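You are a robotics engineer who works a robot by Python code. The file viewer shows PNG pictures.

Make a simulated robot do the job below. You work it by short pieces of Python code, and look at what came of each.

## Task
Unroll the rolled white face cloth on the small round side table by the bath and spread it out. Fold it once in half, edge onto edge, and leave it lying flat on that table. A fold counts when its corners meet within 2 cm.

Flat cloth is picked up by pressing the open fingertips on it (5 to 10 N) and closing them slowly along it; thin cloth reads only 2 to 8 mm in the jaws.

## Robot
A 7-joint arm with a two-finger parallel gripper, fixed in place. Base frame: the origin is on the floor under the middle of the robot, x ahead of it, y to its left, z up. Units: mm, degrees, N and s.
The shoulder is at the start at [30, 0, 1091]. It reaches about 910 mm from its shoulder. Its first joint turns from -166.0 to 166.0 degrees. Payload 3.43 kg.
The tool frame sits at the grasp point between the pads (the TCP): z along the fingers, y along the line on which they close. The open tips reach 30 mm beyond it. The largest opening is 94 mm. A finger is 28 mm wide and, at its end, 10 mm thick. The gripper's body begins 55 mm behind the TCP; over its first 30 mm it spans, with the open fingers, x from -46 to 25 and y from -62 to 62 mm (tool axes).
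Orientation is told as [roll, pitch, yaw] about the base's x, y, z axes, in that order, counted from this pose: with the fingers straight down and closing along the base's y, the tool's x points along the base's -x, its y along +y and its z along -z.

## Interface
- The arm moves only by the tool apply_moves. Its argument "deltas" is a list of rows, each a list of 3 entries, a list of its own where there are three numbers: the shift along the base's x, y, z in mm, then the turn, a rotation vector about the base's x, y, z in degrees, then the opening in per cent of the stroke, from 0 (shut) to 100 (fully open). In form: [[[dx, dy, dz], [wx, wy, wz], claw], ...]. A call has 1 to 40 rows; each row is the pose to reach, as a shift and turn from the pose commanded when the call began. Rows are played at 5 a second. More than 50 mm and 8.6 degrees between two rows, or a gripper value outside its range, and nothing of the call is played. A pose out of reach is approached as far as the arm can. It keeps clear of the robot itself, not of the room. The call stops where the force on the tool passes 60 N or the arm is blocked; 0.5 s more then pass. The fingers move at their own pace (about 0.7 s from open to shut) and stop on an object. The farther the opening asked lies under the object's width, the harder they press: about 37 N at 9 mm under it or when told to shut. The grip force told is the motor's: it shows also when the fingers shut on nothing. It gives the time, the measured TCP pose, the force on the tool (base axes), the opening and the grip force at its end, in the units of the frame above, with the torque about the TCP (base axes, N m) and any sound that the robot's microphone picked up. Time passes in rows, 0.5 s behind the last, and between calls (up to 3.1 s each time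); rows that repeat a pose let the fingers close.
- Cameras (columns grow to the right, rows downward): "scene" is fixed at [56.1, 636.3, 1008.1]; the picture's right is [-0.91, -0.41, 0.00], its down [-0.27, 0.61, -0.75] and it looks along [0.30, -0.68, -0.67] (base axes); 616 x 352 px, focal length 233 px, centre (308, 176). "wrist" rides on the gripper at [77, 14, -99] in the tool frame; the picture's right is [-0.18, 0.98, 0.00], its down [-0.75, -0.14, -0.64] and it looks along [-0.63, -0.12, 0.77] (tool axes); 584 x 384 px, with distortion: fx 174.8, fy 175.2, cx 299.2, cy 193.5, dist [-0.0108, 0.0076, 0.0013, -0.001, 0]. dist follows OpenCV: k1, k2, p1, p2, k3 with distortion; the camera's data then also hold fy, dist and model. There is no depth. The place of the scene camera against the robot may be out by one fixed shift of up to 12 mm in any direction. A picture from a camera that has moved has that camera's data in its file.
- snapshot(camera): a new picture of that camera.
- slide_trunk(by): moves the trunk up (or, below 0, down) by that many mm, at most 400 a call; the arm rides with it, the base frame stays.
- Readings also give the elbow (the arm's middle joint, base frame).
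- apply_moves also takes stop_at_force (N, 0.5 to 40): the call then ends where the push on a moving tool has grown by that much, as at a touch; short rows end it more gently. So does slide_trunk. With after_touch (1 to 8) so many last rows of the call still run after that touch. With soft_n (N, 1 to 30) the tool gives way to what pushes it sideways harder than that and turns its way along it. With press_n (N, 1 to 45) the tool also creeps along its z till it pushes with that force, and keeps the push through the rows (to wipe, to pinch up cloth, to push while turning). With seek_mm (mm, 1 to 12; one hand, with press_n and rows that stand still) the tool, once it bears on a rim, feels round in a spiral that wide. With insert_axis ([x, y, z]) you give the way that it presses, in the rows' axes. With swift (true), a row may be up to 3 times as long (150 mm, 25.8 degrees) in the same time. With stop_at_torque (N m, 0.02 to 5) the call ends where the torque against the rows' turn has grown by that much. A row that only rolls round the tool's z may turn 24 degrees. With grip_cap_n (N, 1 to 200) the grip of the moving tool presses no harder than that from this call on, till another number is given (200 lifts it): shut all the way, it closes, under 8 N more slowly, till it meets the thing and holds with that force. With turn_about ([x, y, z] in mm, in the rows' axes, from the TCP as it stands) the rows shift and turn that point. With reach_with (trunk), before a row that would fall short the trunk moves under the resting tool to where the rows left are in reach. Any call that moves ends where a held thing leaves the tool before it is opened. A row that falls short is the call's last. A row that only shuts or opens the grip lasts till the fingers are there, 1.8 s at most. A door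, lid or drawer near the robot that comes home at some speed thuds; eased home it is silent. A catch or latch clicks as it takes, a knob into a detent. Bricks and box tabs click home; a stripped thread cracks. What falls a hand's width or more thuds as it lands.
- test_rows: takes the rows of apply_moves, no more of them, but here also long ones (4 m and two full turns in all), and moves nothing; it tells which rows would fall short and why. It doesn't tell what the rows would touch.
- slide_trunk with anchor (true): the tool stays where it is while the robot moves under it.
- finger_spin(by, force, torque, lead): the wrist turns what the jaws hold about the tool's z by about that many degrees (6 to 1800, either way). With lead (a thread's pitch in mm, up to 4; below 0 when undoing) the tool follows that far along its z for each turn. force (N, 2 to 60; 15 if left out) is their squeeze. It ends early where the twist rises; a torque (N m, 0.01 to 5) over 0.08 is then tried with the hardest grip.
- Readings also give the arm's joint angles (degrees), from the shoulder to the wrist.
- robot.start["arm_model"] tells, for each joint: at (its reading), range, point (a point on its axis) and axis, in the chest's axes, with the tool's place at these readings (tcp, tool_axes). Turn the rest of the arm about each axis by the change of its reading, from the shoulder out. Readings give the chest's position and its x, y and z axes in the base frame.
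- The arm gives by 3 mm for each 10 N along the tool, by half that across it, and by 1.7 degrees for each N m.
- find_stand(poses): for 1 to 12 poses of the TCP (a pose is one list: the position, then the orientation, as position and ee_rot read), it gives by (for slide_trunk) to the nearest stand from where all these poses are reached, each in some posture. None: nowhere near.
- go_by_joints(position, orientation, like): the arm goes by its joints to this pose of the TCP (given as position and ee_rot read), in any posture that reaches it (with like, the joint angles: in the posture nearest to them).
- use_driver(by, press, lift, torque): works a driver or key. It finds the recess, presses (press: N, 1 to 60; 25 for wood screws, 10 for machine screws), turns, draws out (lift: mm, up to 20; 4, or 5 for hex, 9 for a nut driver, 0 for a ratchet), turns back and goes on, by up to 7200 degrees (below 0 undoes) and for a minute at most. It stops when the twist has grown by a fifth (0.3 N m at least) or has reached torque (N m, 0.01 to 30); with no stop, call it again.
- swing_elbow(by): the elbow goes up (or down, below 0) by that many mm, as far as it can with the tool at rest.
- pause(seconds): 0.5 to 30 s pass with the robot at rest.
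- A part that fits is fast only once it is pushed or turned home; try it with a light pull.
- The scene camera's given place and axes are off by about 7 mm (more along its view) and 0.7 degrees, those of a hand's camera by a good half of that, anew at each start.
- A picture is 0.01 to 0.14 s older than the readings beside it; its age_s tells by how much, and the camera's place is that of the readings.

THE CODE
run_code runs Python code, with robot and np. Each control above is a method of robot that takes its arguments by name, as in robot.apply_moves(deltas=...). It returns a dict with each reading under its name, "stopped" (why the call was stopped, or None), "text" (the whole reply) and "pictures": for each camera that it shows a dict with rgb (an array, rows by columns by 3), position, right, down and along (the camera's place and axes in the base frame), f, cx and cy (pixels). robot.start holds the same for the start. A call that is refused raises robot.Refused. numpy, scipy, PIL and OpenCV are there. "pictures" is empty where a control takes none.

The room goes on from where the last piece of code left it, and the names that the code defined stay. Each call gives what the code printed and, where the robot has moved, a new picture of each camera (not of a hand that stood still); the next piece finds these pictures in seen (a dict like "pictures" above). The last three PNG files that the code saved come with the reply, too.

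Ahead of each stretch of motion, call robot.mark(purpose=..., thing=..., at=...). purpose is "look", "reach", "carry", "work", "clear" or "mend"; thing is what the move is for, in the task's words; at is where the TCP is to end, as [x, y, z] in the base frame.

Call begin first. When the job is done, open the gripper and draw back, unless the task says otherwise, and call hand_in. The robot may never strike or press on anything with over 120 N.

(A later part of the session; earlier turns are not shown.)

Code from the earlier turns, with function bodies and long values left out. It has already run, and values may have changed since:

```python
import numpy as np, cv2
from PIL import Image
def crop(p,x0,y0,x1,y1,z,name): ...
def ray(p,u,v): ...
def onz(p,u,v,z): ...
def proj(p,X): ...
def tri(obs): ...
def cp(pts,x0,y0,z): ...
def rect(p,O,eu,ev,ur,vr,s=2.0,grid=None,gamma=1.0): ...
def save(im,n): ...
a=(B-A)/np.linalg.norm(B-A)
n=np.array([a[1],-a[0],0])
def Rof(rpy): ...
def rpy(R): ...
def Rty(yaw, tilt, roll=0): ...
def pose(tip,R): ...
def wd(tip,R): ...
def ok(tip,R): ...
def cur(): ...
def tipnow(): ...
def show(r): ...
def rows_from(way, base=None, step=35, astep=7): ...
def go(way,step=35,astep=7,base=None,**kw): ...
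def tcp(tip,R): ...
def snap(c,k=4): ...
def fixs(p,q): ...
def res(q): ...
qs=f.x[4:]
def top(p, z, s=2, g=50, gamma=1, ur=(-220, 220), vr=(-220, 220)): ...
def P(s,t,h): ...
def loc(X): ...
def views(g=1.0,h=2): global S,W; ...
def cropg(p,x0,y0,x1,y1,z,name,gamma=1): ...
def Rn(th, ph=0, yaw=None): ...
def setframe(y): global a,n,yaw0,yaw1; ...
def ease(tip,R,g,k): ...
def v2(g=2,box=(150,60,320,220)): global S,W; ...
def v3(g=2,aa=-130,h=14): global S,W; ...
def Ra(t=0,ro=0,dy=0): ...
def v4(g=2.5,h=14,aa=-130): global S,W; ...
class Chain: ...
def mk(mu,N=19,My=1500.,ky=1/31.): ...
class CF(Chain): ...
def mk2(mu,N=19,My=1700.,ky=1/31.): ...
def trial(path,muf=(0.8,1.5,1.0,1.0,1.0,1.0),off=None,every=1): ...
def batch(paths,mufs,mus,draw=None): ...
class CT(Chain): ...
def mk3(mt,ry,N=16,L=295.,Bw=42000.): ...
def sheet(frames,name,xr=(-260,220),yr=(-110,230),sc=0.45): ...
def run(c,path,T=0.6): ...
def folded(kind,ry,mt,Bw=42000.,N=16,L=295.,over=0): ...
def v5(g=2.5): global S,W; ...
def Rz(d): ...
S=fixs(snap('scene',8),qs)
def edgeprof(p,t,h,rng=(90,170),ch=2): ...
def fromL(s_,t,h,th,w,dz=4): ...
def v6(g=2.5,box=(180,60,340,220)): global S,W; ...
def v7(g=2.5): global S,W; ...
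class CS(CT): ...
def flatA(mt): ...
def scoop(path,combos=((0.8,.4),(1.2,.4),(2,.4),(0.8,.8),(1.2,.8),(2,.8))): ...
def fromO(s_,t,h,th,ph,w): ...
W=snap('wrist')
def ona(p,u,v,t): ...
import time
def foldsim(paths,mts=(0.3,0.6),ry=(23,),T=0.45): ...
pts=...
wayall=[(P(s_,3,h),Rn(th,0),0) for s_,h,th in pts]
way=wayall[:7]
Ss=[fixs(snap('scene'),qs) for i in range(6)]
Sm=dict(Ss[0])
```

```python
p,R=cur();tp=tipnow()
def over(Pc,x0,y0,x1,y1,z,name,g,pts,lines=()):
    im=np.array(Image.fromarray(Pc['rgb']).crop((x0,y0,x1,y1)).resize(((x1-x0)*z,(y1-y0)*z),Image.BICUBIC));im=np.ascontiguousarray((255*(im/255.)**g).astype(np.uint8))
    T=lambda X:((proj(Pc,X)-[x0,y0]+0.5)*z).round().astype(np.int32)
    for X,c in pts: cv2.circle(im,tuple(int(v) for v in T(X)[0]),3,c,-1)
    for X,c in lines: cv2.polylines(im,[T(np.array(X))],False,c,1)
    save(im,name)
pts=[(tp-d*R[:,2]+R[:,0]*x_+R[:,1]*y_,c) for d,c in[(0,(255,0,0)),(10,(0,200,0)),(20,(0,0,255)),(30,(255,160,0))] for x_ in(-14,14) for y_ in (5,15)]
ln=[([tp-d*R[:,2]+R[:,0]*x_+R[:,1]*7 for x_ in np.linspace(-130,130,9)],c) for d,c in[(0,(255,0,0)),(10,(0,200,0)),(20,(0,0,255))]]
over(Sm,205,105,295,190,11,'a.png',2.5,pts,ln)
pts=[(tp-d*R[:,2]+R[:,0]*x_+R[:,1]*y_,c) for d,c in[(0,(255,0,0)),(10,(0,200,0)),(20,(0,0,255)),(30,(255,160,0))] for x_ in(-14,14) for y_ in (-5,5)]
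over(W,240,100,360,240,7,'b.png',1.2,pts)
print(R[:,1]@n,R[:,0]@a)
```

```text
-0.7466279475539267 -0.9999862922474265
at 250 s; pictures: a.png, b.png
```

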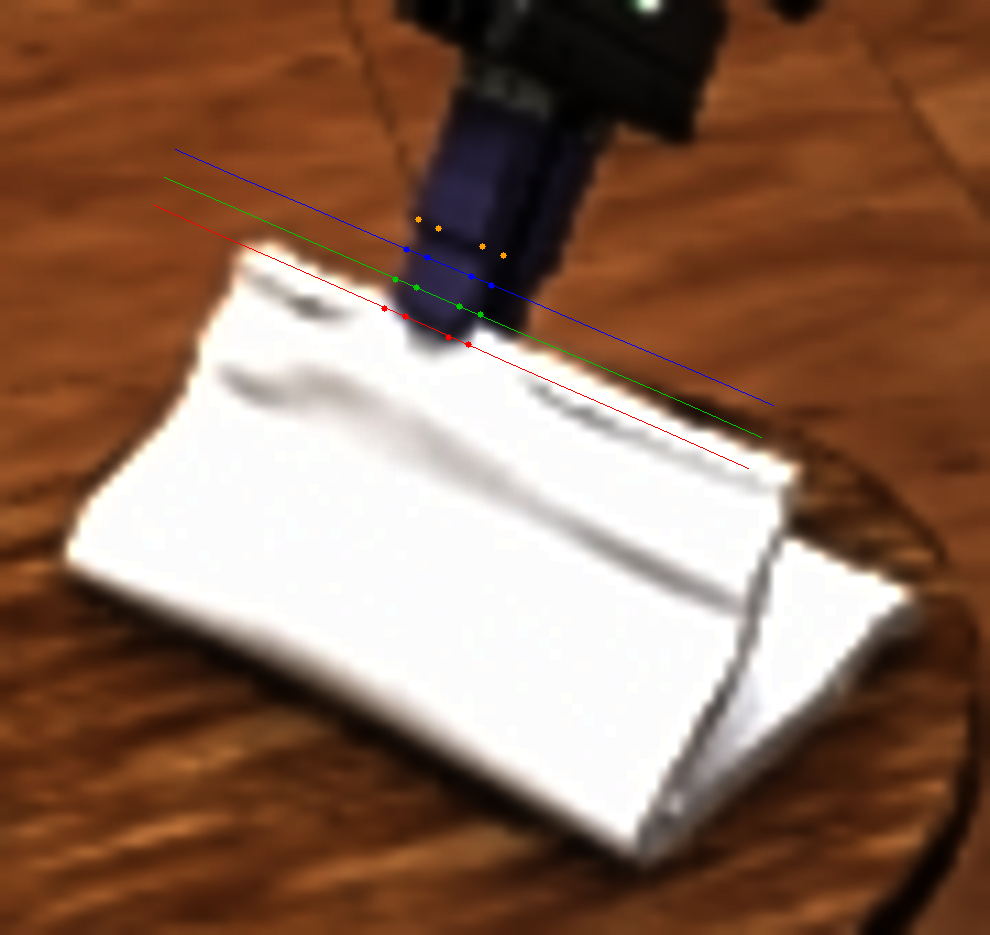

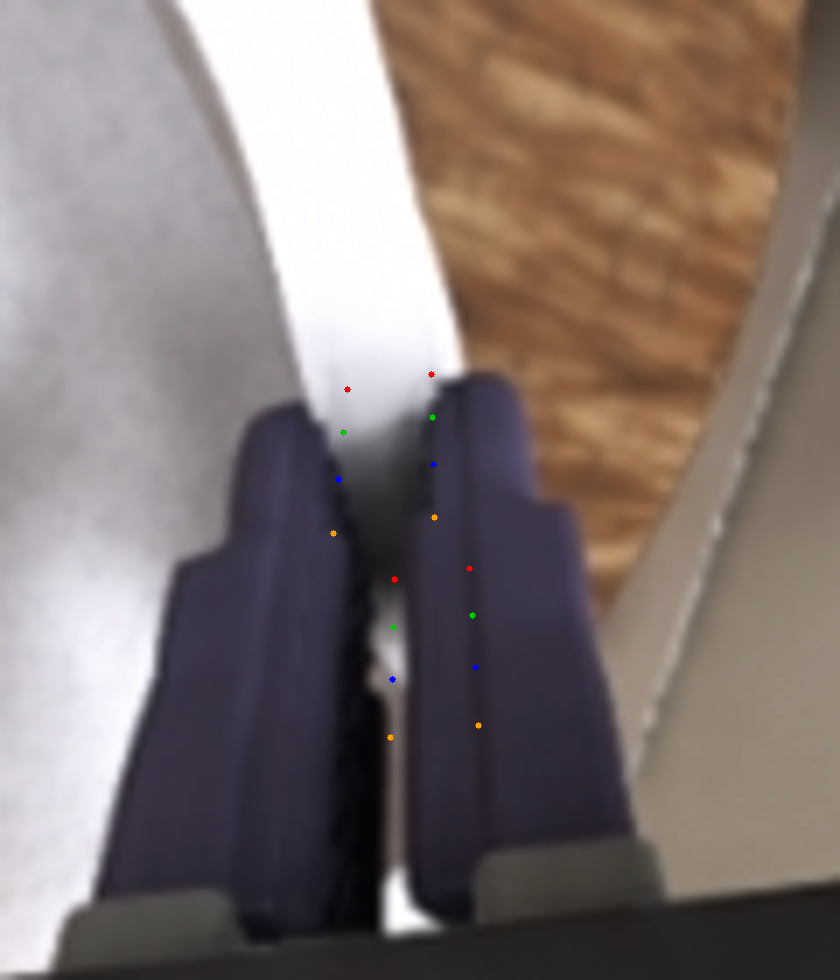

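```python
def foldsim2(paths,mts=(0.3,0.5,0.8),ry=23,T=0.35,two=False,dep=6,name='a.png',N=15,kk=42000):
    combos=[(i,m) for i in range(len(paths)) for m in mts];B=len(combos)
    c=CS([0]*B,N=N,L=277.);l=c.l;c.mt=np.array([m for _,m in combos],float);c.pp=None;c.k=kk/l/l;c.ty=np.full((B,1),l/ry);c.fin=None
    tr=np.interp(np.linspace(0,1,N-2),np.linspace(0,1,13),[25,-20,38,38,40,40,42,45,48,50,50,55,65.])*l/20
    c.tr=-np.tile(np.radians(tr),(B,1));c.x[:]=np.stack([np.arange(N)*l-149,np.full(N,7.)],1);c.rest(0.3)
    pre=[(-120,20,-40),(-109,19,-4),(-92,68,0),(-70,97,5),(-43,117,12),(-12,127,22),(20,126,32),(50,113,42)]
    g=np.tile([-143,7,-90.],(B,1));fr=[];dt=5e-4
    for j in range(len(pre)+len(paths[0])):
        g0=g.copy();g1=np.array([(pre+list(paths[i]))[j] for i,_ in combos],float);K=int((0.2 if j<len(pre)-1 else T)/dt)
        for k in range(1,K+1):
            g=g0+(g1-g0)*min(1,k/K*(1 if j<len(pre)-1 else 1.3));th=np.radians(g[:,2]);d=np.stack([np.sin(th),np.cos(th)],1)
            pin={0:g[:,:2]+dep*d}
            if two: pin[1]=g[:,:2]+(dep-l)*d
            c.step(dt,pin)
        if j>=len(pre)-1: fr.append(c.x.copy())
    held=c.x.copy();c.rest(0.8);fr.append(c.x.copy())
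    for b,cb in enumerate(combos): print(cb,'held top',held[b,0].round(),'end top',c.x[b,0].round(),'bottom',c.x[b,-1].round(),'mis',(c.x[b,0,0]-c.x[b,-1,0]).round(),'maxh',c.x[b,:,1].max().round(),'minx',c.x[b,:,0].min().round())
    sheet(fr,name,(-40,170),(-10,170),0.55 if B<=9 else 0.42);return c
C0=[(62,103,47),(75,92,52),(94,65,60),(108,42,65),(110,36,65)]
C1=[(55,128,42),(85,103,50),(108,70,58),(120,42,65),(122,36,65)]
C2=[(20,143,30),(60,127,42),(95,95,52),(116,55,62),(122,36,65)]
C3=[(0,152,25),(55,135,42),(95,98,52),(118,56,62),(123,36,65)]
c=foldsim2([C0,C1,C2,C3])
c=foldsim2([C0,C1,C2,C3],two=True,name='b.png')
```

```text
(0, 0.3) held top [115.  39.] end top [117.  21.] bottom [157.   6.] mis -40.0 maxh 24.0 minx 0.0
(0, 0.5) held top [115.  39.] end top [118.  21.] bottom [158.   6.] mis -41.0 maxh 24.0 minx 2.0
(0, 0.8) held top [115.  39.] end top [113.  25.] bottom [130.   6.] mis -17.0 maxh 36.0 minx -8.0
(1, 0.3) held top [127.  39.] end top [133.  23.] bottom [160.   6.] mis -26.0 maxh 26.0 minx 16.0
(1, 0.5) held top [127.  39.] end top [134.  23.] bottom [159.   6.] mis -25.0 maxh 26.0 minx 17.0
(1, 0.8) held top [127.  39.] end top [122.  28.] bottom [130.   6.] mis -8.0 maxh 36.0 minx -2.0
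(2, 0.3) held top [127.  39.] end top [134.  23.] bottom [157.   6.] mis -23.0 maxh 26.0 minx 17.0
(2, 0.5) held top [127.  39.] end top [134.  23.] bottom [159.   6.] mis -25.0 maxh 26.0 minx 17.0
(2, 0.8) held top [127.  39.] end top [124.  28.] bottom [130.   6.] mis -6.0 maxh 36.0 minx -1.0
(3, 0.3) held top [128.  39.] end top [136.  23.] bottom [157.   6.] mis -22.0 maxh 26.0 minx 19.0
(3, 0.5) held top [128.  39.] end top [136.  23.] bottom [159.   6.] mis -23.0 maxh 26.0 minx 20.0
(3, 0.8) held top [128.  39.] end top [129.  30.] bottom [129.   6.] mis -0.0 maxh 36.0 minx 4.0
(0, 0.3) held top [115.  39.] end top [109.  20.] bottom [150.   6.] mis -41.0 maxh 30.0 minx -5.0
(0, 0.5) held top [115.  39.] end top [108.  20.] bottom [147.   6.] mis -39.0 maxh 30.0 minx -6.0
(0, 0.8) held top [115.  39.] end top [112.  23.] bottom [128.   6.] mis -17.0 maxh 36.0 minx -9.0
(1, 0.3) held top [127.  39.] end top [127.  23.] bottom [147.   6.] mis -19.0 maxh 31.0 minx 9.0
(1, 0.5) held top [127.  39.] end top [131.  22.] bottom [147.   6.] mis -15.0 maxh 31.0 minx 9.0
(1, 0.8) held top [127.  39.] end top [124.  20.] bottom [129.   6.] mis -4.0 maxh 33.0 minx -1.0
(2, 0.3) held top [127.  39.] end top [130.  23.] bottom [146.   6.] mis -17.0 maxh 31.0 minx 9.0
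(2, 0.5) held top [127.  39.] end top [132.  22.] bottom [147.   6.] mis -15.0 maxh 31.0 minx 9.0
(2, 0.8) held top [127.  39.] end top [124.  20.] bottom [129.   6.] mis -5.0 maxh 33.0 minx -2.0
(3, 0.3) held top [128.  39.] end top [131.  23.] bottom [147.   6.] mis -17.0 maxh 31.0 minx 9.0
(3, 0.5) held top [128.  39.] end top [132.  22.] bottom [147.   6.] mis -15.0 maxh 31.0 minx 9.0
(3, 0.8) held top [128.  39.] end top [125.  20.] bottom [128.   6.] mis -3.0 maxh 33.0 minx -1.0
at 250 s; pictures: a.png, b.png
```

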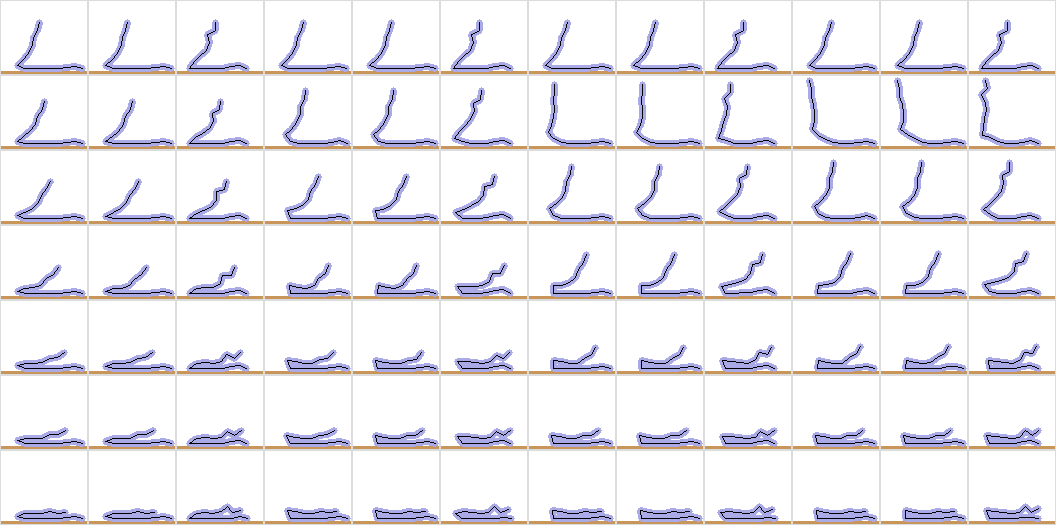

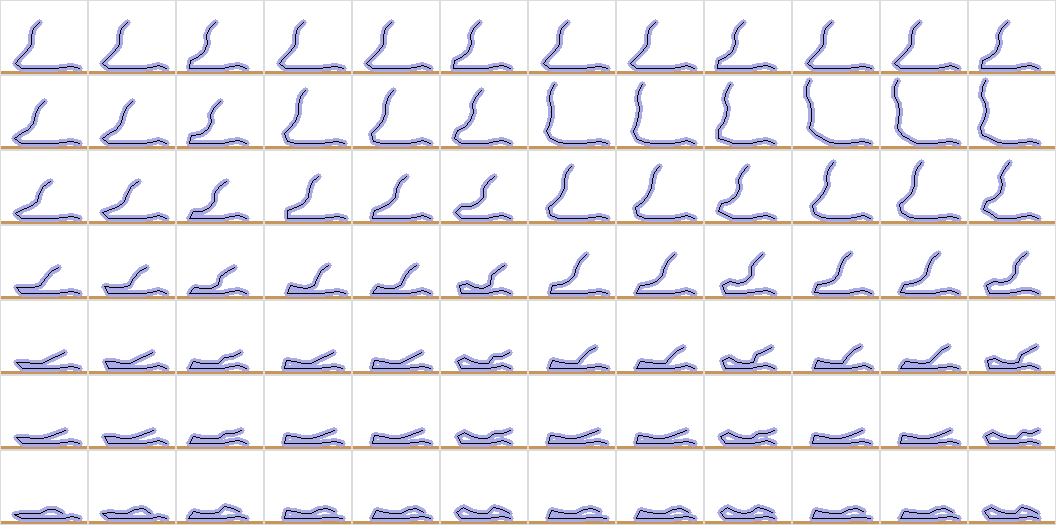

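```python
def foldsim2(paths,mts=(0.4,0.6,0.9),ry=23,T=0.3,two=False,dep=6,name='a.png',N=15,kk=42000,verbose=True):
    combos=[(i,m) for i in range(len(paths)) for m in mts];B=len(combos)
    c=CS([0]*B,N=N,L=277.);l=c.l;c.mt=np.full(B,1.0);c.pp=None;c.k=kk/l/l;c.ty=np.full((B,1),l/ry);c.fin=None
    tr=np.interp(np.linspace(0,1,N-2),np.linspace(0,1,13),[10,-20,38,38,40,40,42,45,48,50,50,55,65.])*l/20
    c.tr=-np.tile(np.radians(tr),(B,1));c.x[:]=np.stack([np.arange(N)*l-149,np.full(N,7.)],1);c.rest(0.3)
    pre=[(-135,25,-50),(-112,45,-4),(-92,68,0),(-70,97,5),(-43,117,12),(-12,127,22),(20,126,32),(50,113,42)]
    g=np.tile([-143,7,-90.],(B,1));fr=[];dt=5e-4
    for j in range(len(pre)+len(paths[0])):
        if j==len(pre): c.mt=np.array([m for _,m in combos],float);b0=c.x[0,-1,0]
        g0=g.copy();g1=np.array([(pre+list(paths[i]))[j] for i,_ in combos],float);K=int((0.2 if j<len(pre)-1 else T)/dt)
        for k in range(1,K+1):
            g=g0+(g1-g0)*min(1,k/K*(1 if j<len(pre)-1 else 1.15));th=np.radians(g[:,2]);d=np.stack([np.sin(th),np.cos(th)],1)
            pin={0:g[:,:2]+dep*d}
            if two: pin[1]=g[:,:2]+(dep-l)*d
            c.step(dt,pin)
        if j>=len(pre)-1: fr.append(c.x.copy())
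    held=c.x.copy();c.rest(0.6);fr.append(c.x.copy())
    print('N',N,'two',two,'b0',round(b0),'minx0',fr[0][0,:,0].min().round())
    for i in range(len(paths)):
        print('  path',i,' | '.join('mis %d slide %d h %d'%(c.x[b,0,0]-c.x[b,-1,0],c.x[b,-1,0]-b0,c.x[b,:,1].max()) for b,cb in enumerate(combos) if cb[0]==i))
    sheet(fr,name,(-40,170),(-10,180),0.55 if B<=9 else 0.36);return c
C0=[(62,103,47),(75,92,52),(94,65,60),(108,42,65),(110,36,65)]
C1=[(55,128,42),(85,103,50),(108,70,58),(120,42,65),(122,36,65)]
C3=[(0,152,25),(55,135,42),(95,98,52),(118,56,62),(123,36,65)]
C4=[(10,165,25),(65,140,42),(105,100,52),(126,56,62),(128,36,65)]
C5=[(60,150,42),(90,125,48),(115,90,55),(128,56,62),(128,36,65)]
for N,two,nm in[(15,False,'a.png'),(15,True,'b.png'),(14,True,'c.png'),(13,True,'d.png'),(17,True,'d.png')]:
    c=foldsim2([C0,C1,C3,C4,C5],two=two,N=N,name=nm)
import os;os.remove('d.png')
```

```text
N 15 two False b0 127 minx0 -18.0
  path 0 mis -7 slide 0 h 23 | mis -7 slide 0 h 23 | mis -7 slide 0 h 23
  path 1 mis -5 slide 7 h 23 | mis -4 slide 3 h 23 | mis -4 slide 1 h 23
  path 2 mis -4 slide 6 h 23 | mis -3 slide 1 h 23 | mis -3 slide 0 h 23
  path 3 mis 0 slide 6 h 24 | mis 6 slide 1 h 28 | mis 7 slide 1 h 28
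  path 4 mis -1 slide 9 h 23 | mis 9 slide 1 h 29 | mis 10 slide 0 h 29
N 15 two True b0 128 minx0 -19.0
  path 0 mis -10 slide 1 h 23 | mis -10 slide 1 h 23 | mis -10 slide 0 h 23
  path 1 mis -5 slide 5 h 22 | mis -4 slide 3 h 22 | mis -4 slide 1 h 23
  path 2 mis -4 slide 2 h 22 | mis -4 slide 0 h 22 | mis -4 slide 0 h 23
  path 3 mis 2 slide 2 h 25 | mis 3 slide 1 h 26 | mis 4 slide 1 h 26
  path 4 mis 4 slide 2 h 27 | mis 6 slide 1 h 28 | mis 6 slide 1 h 28
N 14 two True b0 128 minx0 -19.0
  path 0 mis -24 slide 12 h 22 | mis -19 slide 1 h 22 | mis -19 slide 1 h 22
  path 1 mis 0 slide 2 h 27 | mis 0 slide 1 h 27 | mis 0 slide 1 h 27
  path 2 mis 2 slide 1 h 27 | mis 3 slide 0 h 27 | mis 3 slide 0 h 27
  path 3 mis 6 slide 2 h 26 | mis 7 slide 1 h 26 | mis 7 slide 1 h 26
  path 4 mis 6 slide 2 h 27 | mis 7 slide 1 h 26 | mis 7 slide 1 h 26
N 13 two True b0 128 minx0 -18.0
  path 0 mis -10 slide 2 h 25 | mis -9 slide 2 h 25 | mis -9 slide 2 h 25
  path 1 mis -3 slide 5 h 21 | mis -3 slide 4 h 21 | mis -3 slide 2 h 22
  path 2 mis -3 slide 7 h 21 | mis -3 slide 1 h 21 | mis -3 slide 1 h 22
  path 3 mis -2 slide 2 h 21 | mis 0 slide 1 h 22 | mis 0 slide 0 h 22
  path 4 mis -1 slide 3 h 22 | mis 0 slide 2 h 22 | mis 0 slide 2 h 22
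N 17 two True b0 128 minx0 -19.0
  path 0 mis -11 slide 0 h 22 | mis -11 slide 0 h 22 | mis -11 slide 0 h 22
  path 1 mis -5 slide 4 h 22 | mis -5 slide 1 h 22 | mis -5 slide 0 h 22
  path 2 mis -5 slide 2 h 22 | mis -4 slide 0 h 22 | mis -4 slide 0 h 23
  path 3 mis 5 slide 2 h 28 | mis 7 slide 1 h 29 | mis 8 slide 0 h 29
  path 4 mis 5 slide 3 h 29 | mis 9 slide 1 h 30 | mis 9 slide 0 h 30
at 250 s; pictures: a.png, b.png, c.png
```

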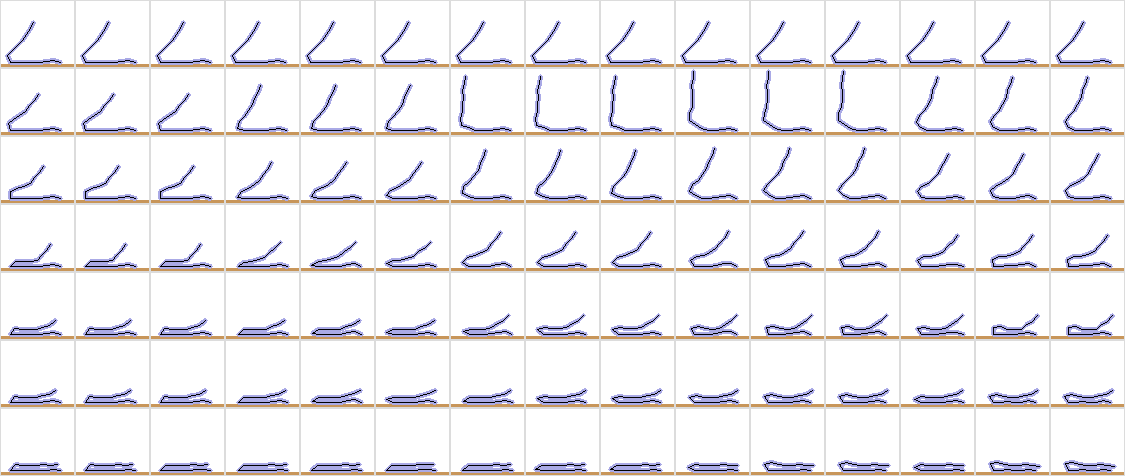

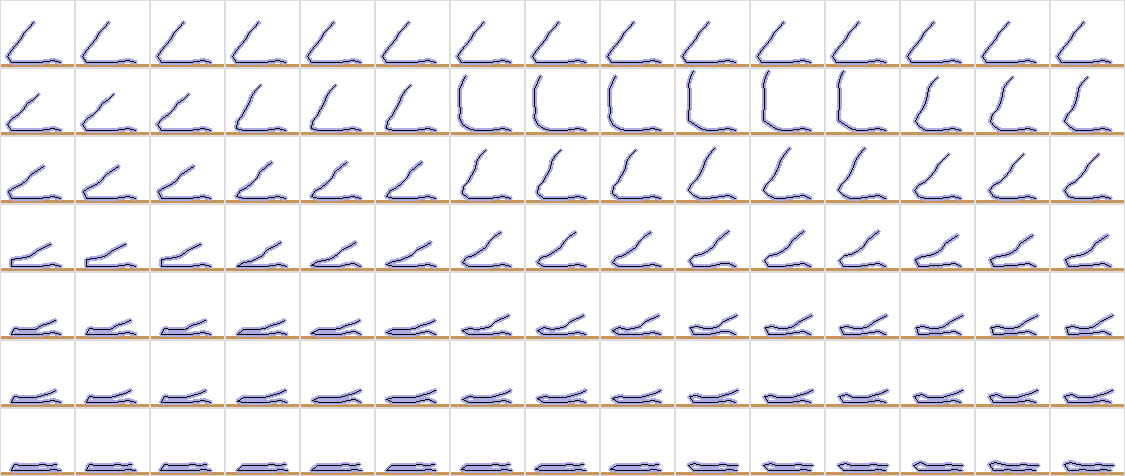

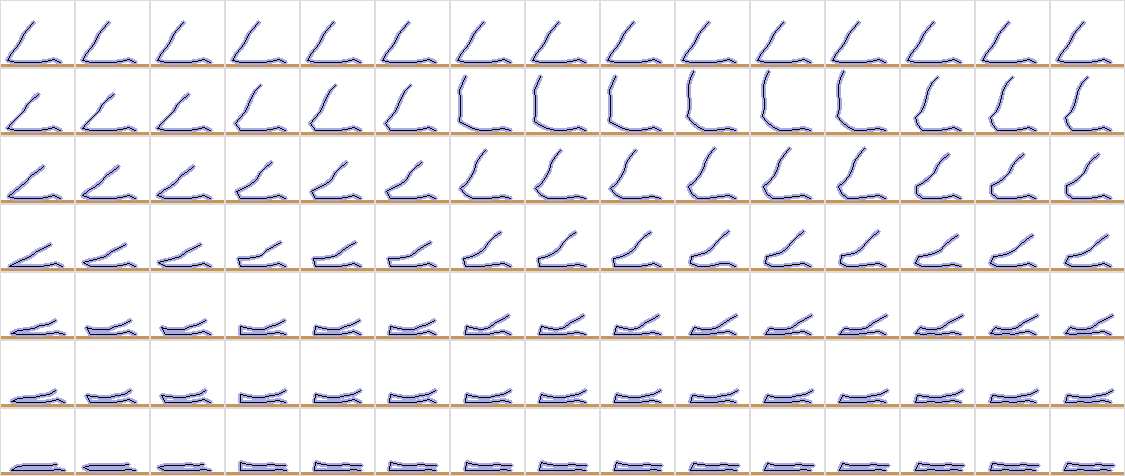

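```python
pts=[(52,127,42),(60,138,43),(76,130,46),(90,114,49)]
way=[(P(s_,3,h),Rn(th,0),0) for s_,h,th in pts]
robot.mark(purpose='work',thing='face cloth: fold edge onto edge',at=tcp(P(122,3,40),Rn(65,0)))
go(way,step=9,astep=4)
def v8():
    global W,S
    W=snap('wrist');Ss=[fixs(snap('scene'),qs) for i in range(4)];S=dict(Ss[0]);S['rgb']=np.mean([x['rgb'] for x in Ss],0).round().astype(np.uint8)
    print('cam',loc(W['position']),'tip',loc(tipnow()))
    cropg(S,205,110,305,195,10,'a.png',2.5)
    save(top(W,449+14,2.2,25,2,ur=(-60,210),vr=(-200,200)),'b.png')
    save(rect(S,P(0,-127,0),n,[0,0,1],(-60,180),(-20,130),4,20,2),'c.png')
v8()
```

```text
{'stopped': None, 'clock': 252.3, 'position': [506.0, 16.9, 583.5], 'ee_rot': [49.4, 0.1, -9.9], 'force': [-0.4, 0.6, -1.3], 'moment': [-0.13, 0.03, 0.0], 'grip_width': 10.2, 'gripper_force': 18.4, 'joint angles': [44.3, 85.5, 35.3, 91.3, 18.9, 29.0, -42.1], 'trunk travel left (down, up)': [-1.0, 589.0]} tip [509.9  39.3 564. ]
cam [177.2 -76.2 209. ] tip [ 89.    1.2 115. ]
at 253 s; pictures: scene, wrist, a.png, b.png, c.png
```

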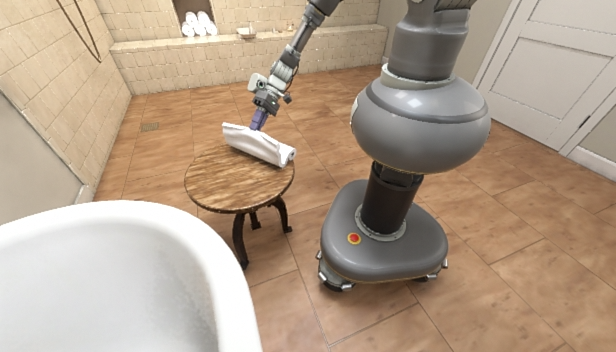

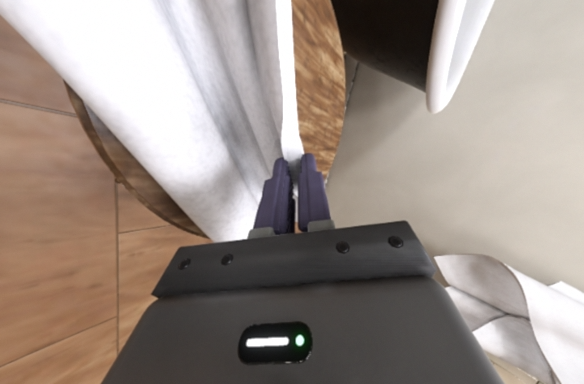

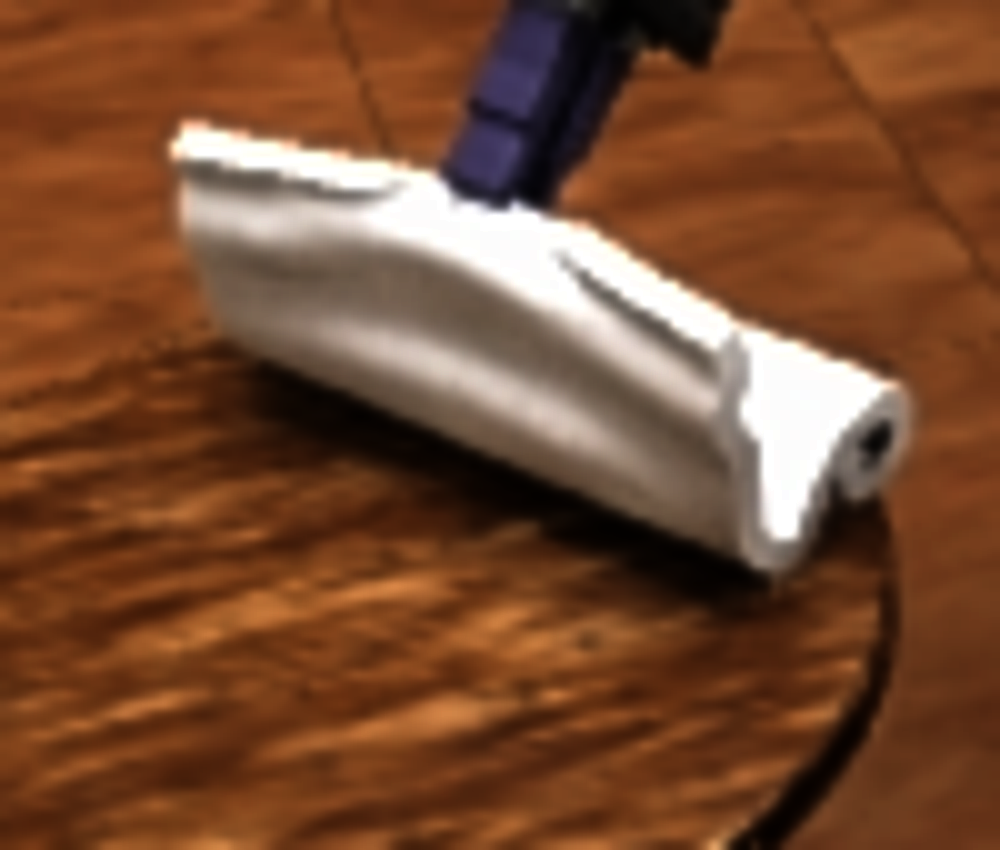

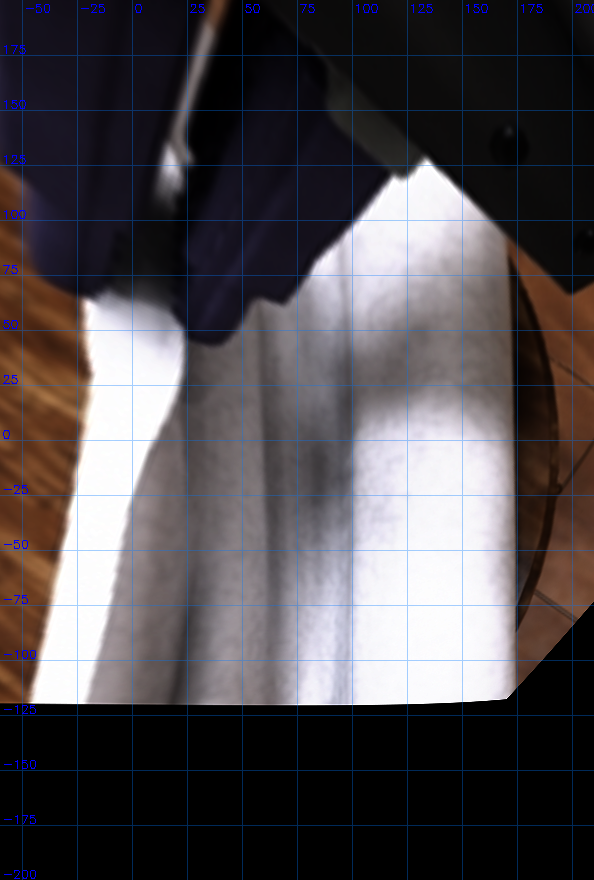

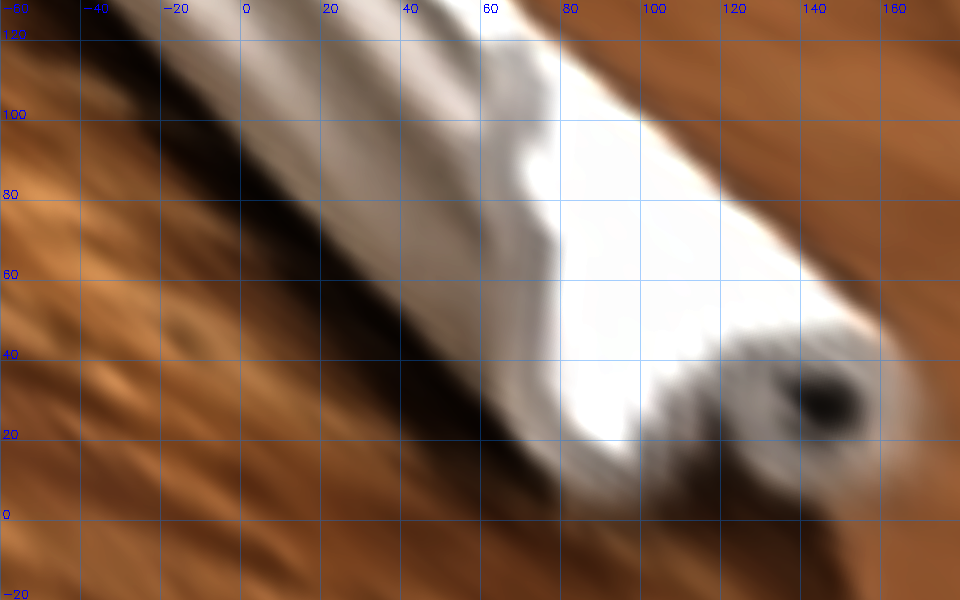

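```python
p,R=cur();tp=tipnow()
pts=[(tp-d*R[:,2]+R[:,0]*x_+R[:,1]*y_,c) for d,c in[(0,(255,0,0)),(10,(0,200,0)),(20,(0,0,255)),(30,(255,160,0))] for x_ in(-14,14) for y_ in (-5,5)]
over(W,240,100,360,240,6,'b.png',1.2,pts)
def mkc(par,N=15):
    par=np.array(par,float);B=len(par)   # mu, ry, kk
    c=CS([0]*B,N=N,L=281.);l=c.l;c.mt=par[:,0].copy();c.pp=None;c.k=par[:,2:3]/l/l;c.ty=l/par[:,1:2];c.fin=None
    sv=np.arange(1,N-1)*l;r=np.sqrt(32**2-(32**2-12**2)*sv/281);tr=l/r;tr[0]=np.radians(10);tr[1]=np.radians(-20)
    c.tr=-np.minimum(np.tile(tr,(B,1)),c.ty);c.x[:]=np.stack([np.arange(N)*l-149,np.full(N,7.)],1);c.gg=np.tile([-143,7,-90.],(B,1))
    # settle slowly
    t0=c.tr.copy()
    for k in range(600): c.tr=t0*min(1,k/400);c.step(5e-4)
    return c
def mv(c,g1,T,two=True,dep=6,dt=5e-4):
    g0=c.gg.copy();g1=np.broadcast_to(np.array(g1,float),g0.shape);K=int(T/dt)
    for k in range(1,K+1):
        g=g0+(g1-g0)*k/K;th=np.radians(g[:,2]);d=np.stack([np.sin(th),np.cos(th)],1)
        pin={0:g[:,:2]+dep*d}
        if two: pin[1]=g[:,:2]+(dep-c.l)*d
        c.step(dt,pin)
    c.gg=g1.copy()
par=[(m,ry,kk) for kk in (35000,50000,70000) for ry in (17,20,23) for m in (0.4,0.6,0.9)]
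t0=time.time();c=mkc(par);x0=c.x.copy()
for g in [(-135,25,-50),(-112,45,-4),(-92,68,0),(-70,97,5),(-43,117,12),(-12,127,22),(20,126,32),(50,113,42)]: mv(c,g,0.25,two=False)
mv(c,c.gg,0.5,two=False);x1=c.x.copy()
for g in [(52,127,42),(60,138,43),(76,130,46),(90,114,49)]: mv(c,g,0.4,two=False)
mv(c,c.gg,1,two=False);x2=c.x.copy();print(time.time()-t0)
for b,p_ in enumerate(par): print(p_,'arch %d end %d | arch %d crease %d | arch %d crease %d maxx %d'%(x0[b,8:,1].max()-7,x0[b,-1,0],x1[b,9:,1].max()-7,x1[b,:,0].min(),x2[b,9:,1].max()-7,x2[b,:,0].min(),x2[b,:,0].max()))
sheet([x[i*9:i*9+9] for i in range(3) for x in (x0,x1,x2)],'a.png',(-40,190),(-10,130),0.55)
```

```text
33.05849742889404
(0.4, 17, 35000) arch 8 end 129 | arch 10 crease -14 | arch 20 crease 41 maxx 148
(0.6, 17, 35000) arch 7 end 130 | arch 9 crease -14 | arch 12 crease 3 maxx 130
(0.9, 17, 35000) arch 5 end 130 | arch 7 crease -14 | arch 9 crease 1 maxx 131
(0.4, 20, 35000) arch 5 end 130 | arch 8 crease -16 | arch 9 crease 1 maxx 131
(0.6, 20, 35000) arch 4 end 131 | arch 7 crease -16 | arch 7 crease 0 maxx 131
(0.9, 20, 35000) arch 4 end 131 | arch 5 crease -16 | arch 6 crease 0 maxx 131
(0.4, 23, 35000) arch 4 end 131 | arch 6 crease -18 | arch 6 crease 0 maxx 132
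(0.6, 23, 35000) arch 3 end 131 | arch 5 crease -18 | arch 5 crease 0 maxx 131
(0.9, 23, 35000) arch 3 end 131 | arch 4 crease -18 | arch 4 crease -1 maxx 131
(0.4, 17, 50000) arch 11 end 126 | arch 17 crease -15 | arch 32 crease 75 maxx 173
(0.6, 17, 50000) arch 9 end 128 | arch 12 crease -16 | arch 31 crease 74 maxx 172
(0.9, 17, 50000) arch 8 end 129 | arch 10 crease -16 | arch 28 crease 44 maxx 155
(0.4, 20, 50000) arch 8 end 129 | arch 10 crease -17 | arch 27 crease 42 maxx 153
(0.6, 20, 50000) arch 7 end 130 | arch 9 crease -17 | arch 16 crease 4 maxx 130
(0.9, 20, 50000) arch 5 end 130 | arch 7 crease -17 | arch 11 crease 1 maxx 131
(0.4, 23, 50000) arch 5 end 130 | arch 7 crease -18 | arch 7 crease 12 maxx 149
(0.6, 23, 50000) arch 4 end 130 | arch 7 crease -18 | arch 8 crease 0 maxx 131
(0.9, 23, 50000) arch 4 end 131 | arch 5 crease -18 | arch 7 crease 0 maxx 131
(0.4, 17, 70000) arch 18 end 121 | arch 28 crease 54 | arch 30 crease 94 maxx 219
(0.6, 17, 70000) arch 15 end 124 | arch 28 crease 29 | arch 28 crease 94 maxx 223
(0.9, 17, 70000) arch 11 end 127 | arch 17 crease -16 | arch 31 crease 84 maxx 202
(0.4, 20, 70000) arch 11 end 126 | arch 16 crease -16 | arch 31 crease 76 maxx 174
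(0.6, 20, 70000) arch 9 end 128 | arch 13 crease -17 | arch 30 crease 76 maxx 174
(0.9, 20, 70000) arch 8 end 129 | arch 10 crease -17 | arch 30 crease 73 maxx 173
(0.4, 23, 70000) arch 8 end 129 | arch 12 crease -17 | arch 16 crease 22 maxx 161
(0.6, 23, 70000) arch 7 end 129 | arch 10 crease -18 | arch 21 crease 8 maxx 130
(0.9, 23, 70000) arch 5 end 130 | arch 8 crease -18 | arch 16 crease 4 maxx 131
at 253 s; pictures: b.png, a.png
```

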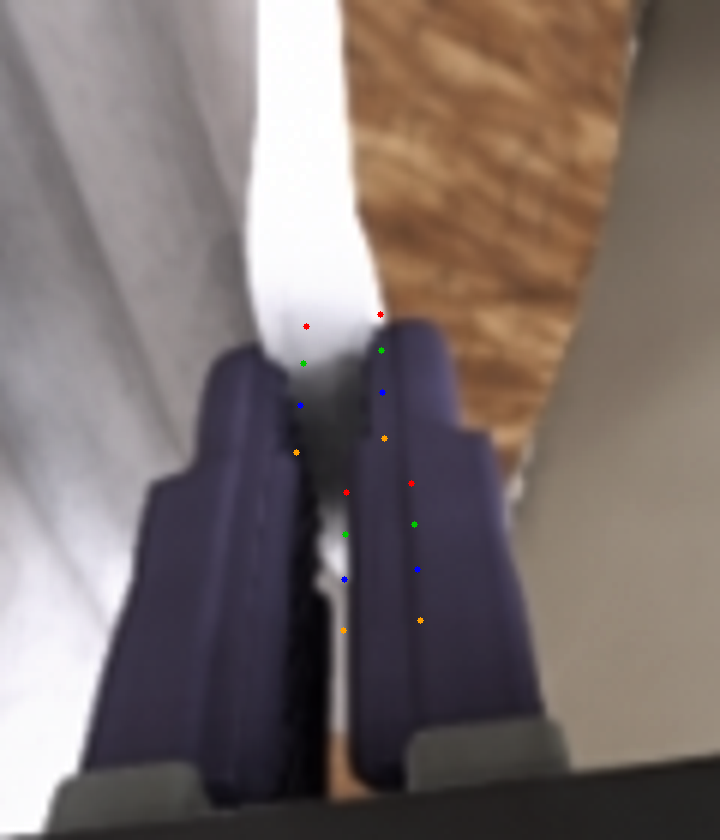

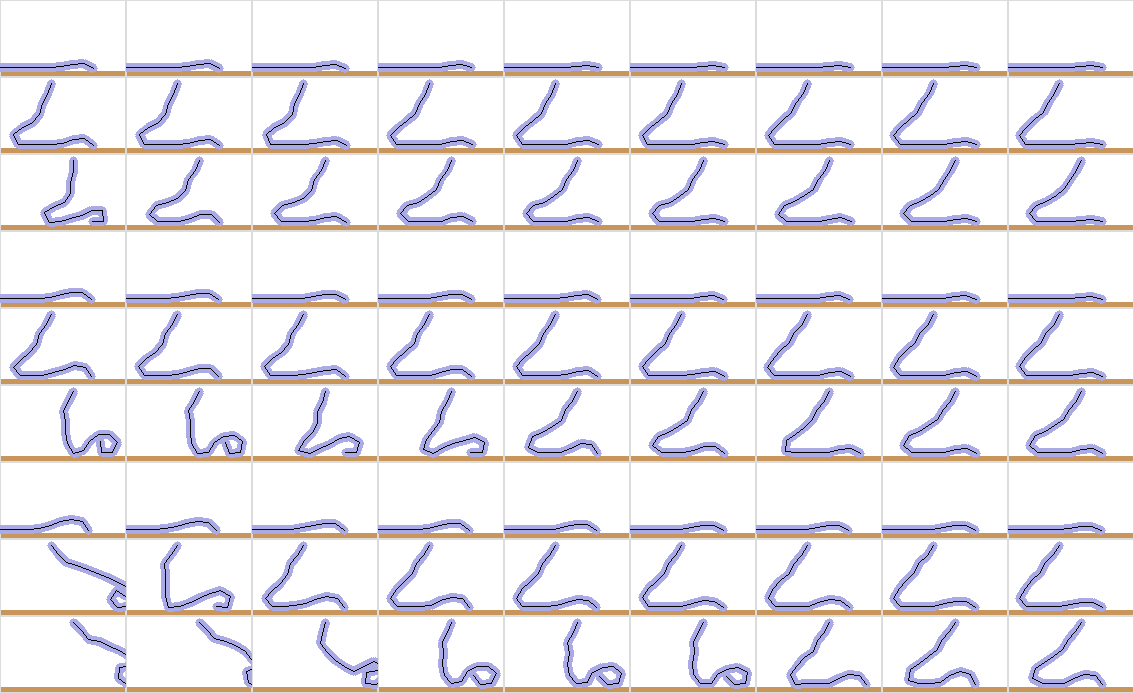

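```python
import shutil,os,importlib.util
print(os.cpu_count(),[m for m in('numba','torch','jax','cffi') if importlib.util.find_spec(m)],[x for x in('gcc','cc','clang','tcc') if shutil.which(x)])
import copy
cfit=c
def sub(c,idx):
    d=copy.deepcopy(c);B=c.B;idx=np.array(idx)
    for k,v in list(d.__dict__.items()):
        if isinstance(v,np.ndarray) and v.shape[:1]==(B,) and k not in('w','pairs'): setattr(d,k,v[idx].copy())
    d.B=len(idx);return d
good=[9,10,21,22,23]
print(np.degrees(c.tr[good]).round())
```

```text
2 [] []
[[-10.  20. -40. -41. -35.  19.  -3. -49. -52. -58. -63. -68. -68.]
 [-10.  20. -40. -41. -32.  12.  11. -50. -40. -58. -63. -68. -68.]
 [-10.  20. -40. -27. -22.  17.  11. -47. -38. -37. -58. -58. -58.]
 [-10.  20. -40. -25. -21.  14.  17. -48. -35. -37. -58. -58. -58.]
 [-10.  20. -40. -24. -21.  13.  20. -50. -26. -39. -58. -58. -58.]]
at 253 s; pictures: none, as the robot has not moved
```

```python
def runp(c,path,T=0.4,two=False):
    fr=[]
    for g in path: mv(c,g,T,two=two);fr.append(c.x.copy())
    return fr
c1=sub(cfit,good)
fr=runp(c1,[(50,85,20),(10,50,-10),(-30,35,-20),(-80,30,-20),(-143,30,-15)],0.6)
sheet(fr,'a.png',(-160,230),(-40,130),0.55)
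c2=sub(cfit,good)
fr=runp(c2,[(130,114,30),(170,110,10),(150,70,-10),(100,40,-20),(40,32,-20),(-20,30,-20),(-80,30,-20),(-143,30,-15)],0.6)
sheet(fr,'b.png',(-160,270),(-90,130),0.5)
print(c2.X)
```

```text
195.0
at 253 s; pictures: a.png, b.png
```

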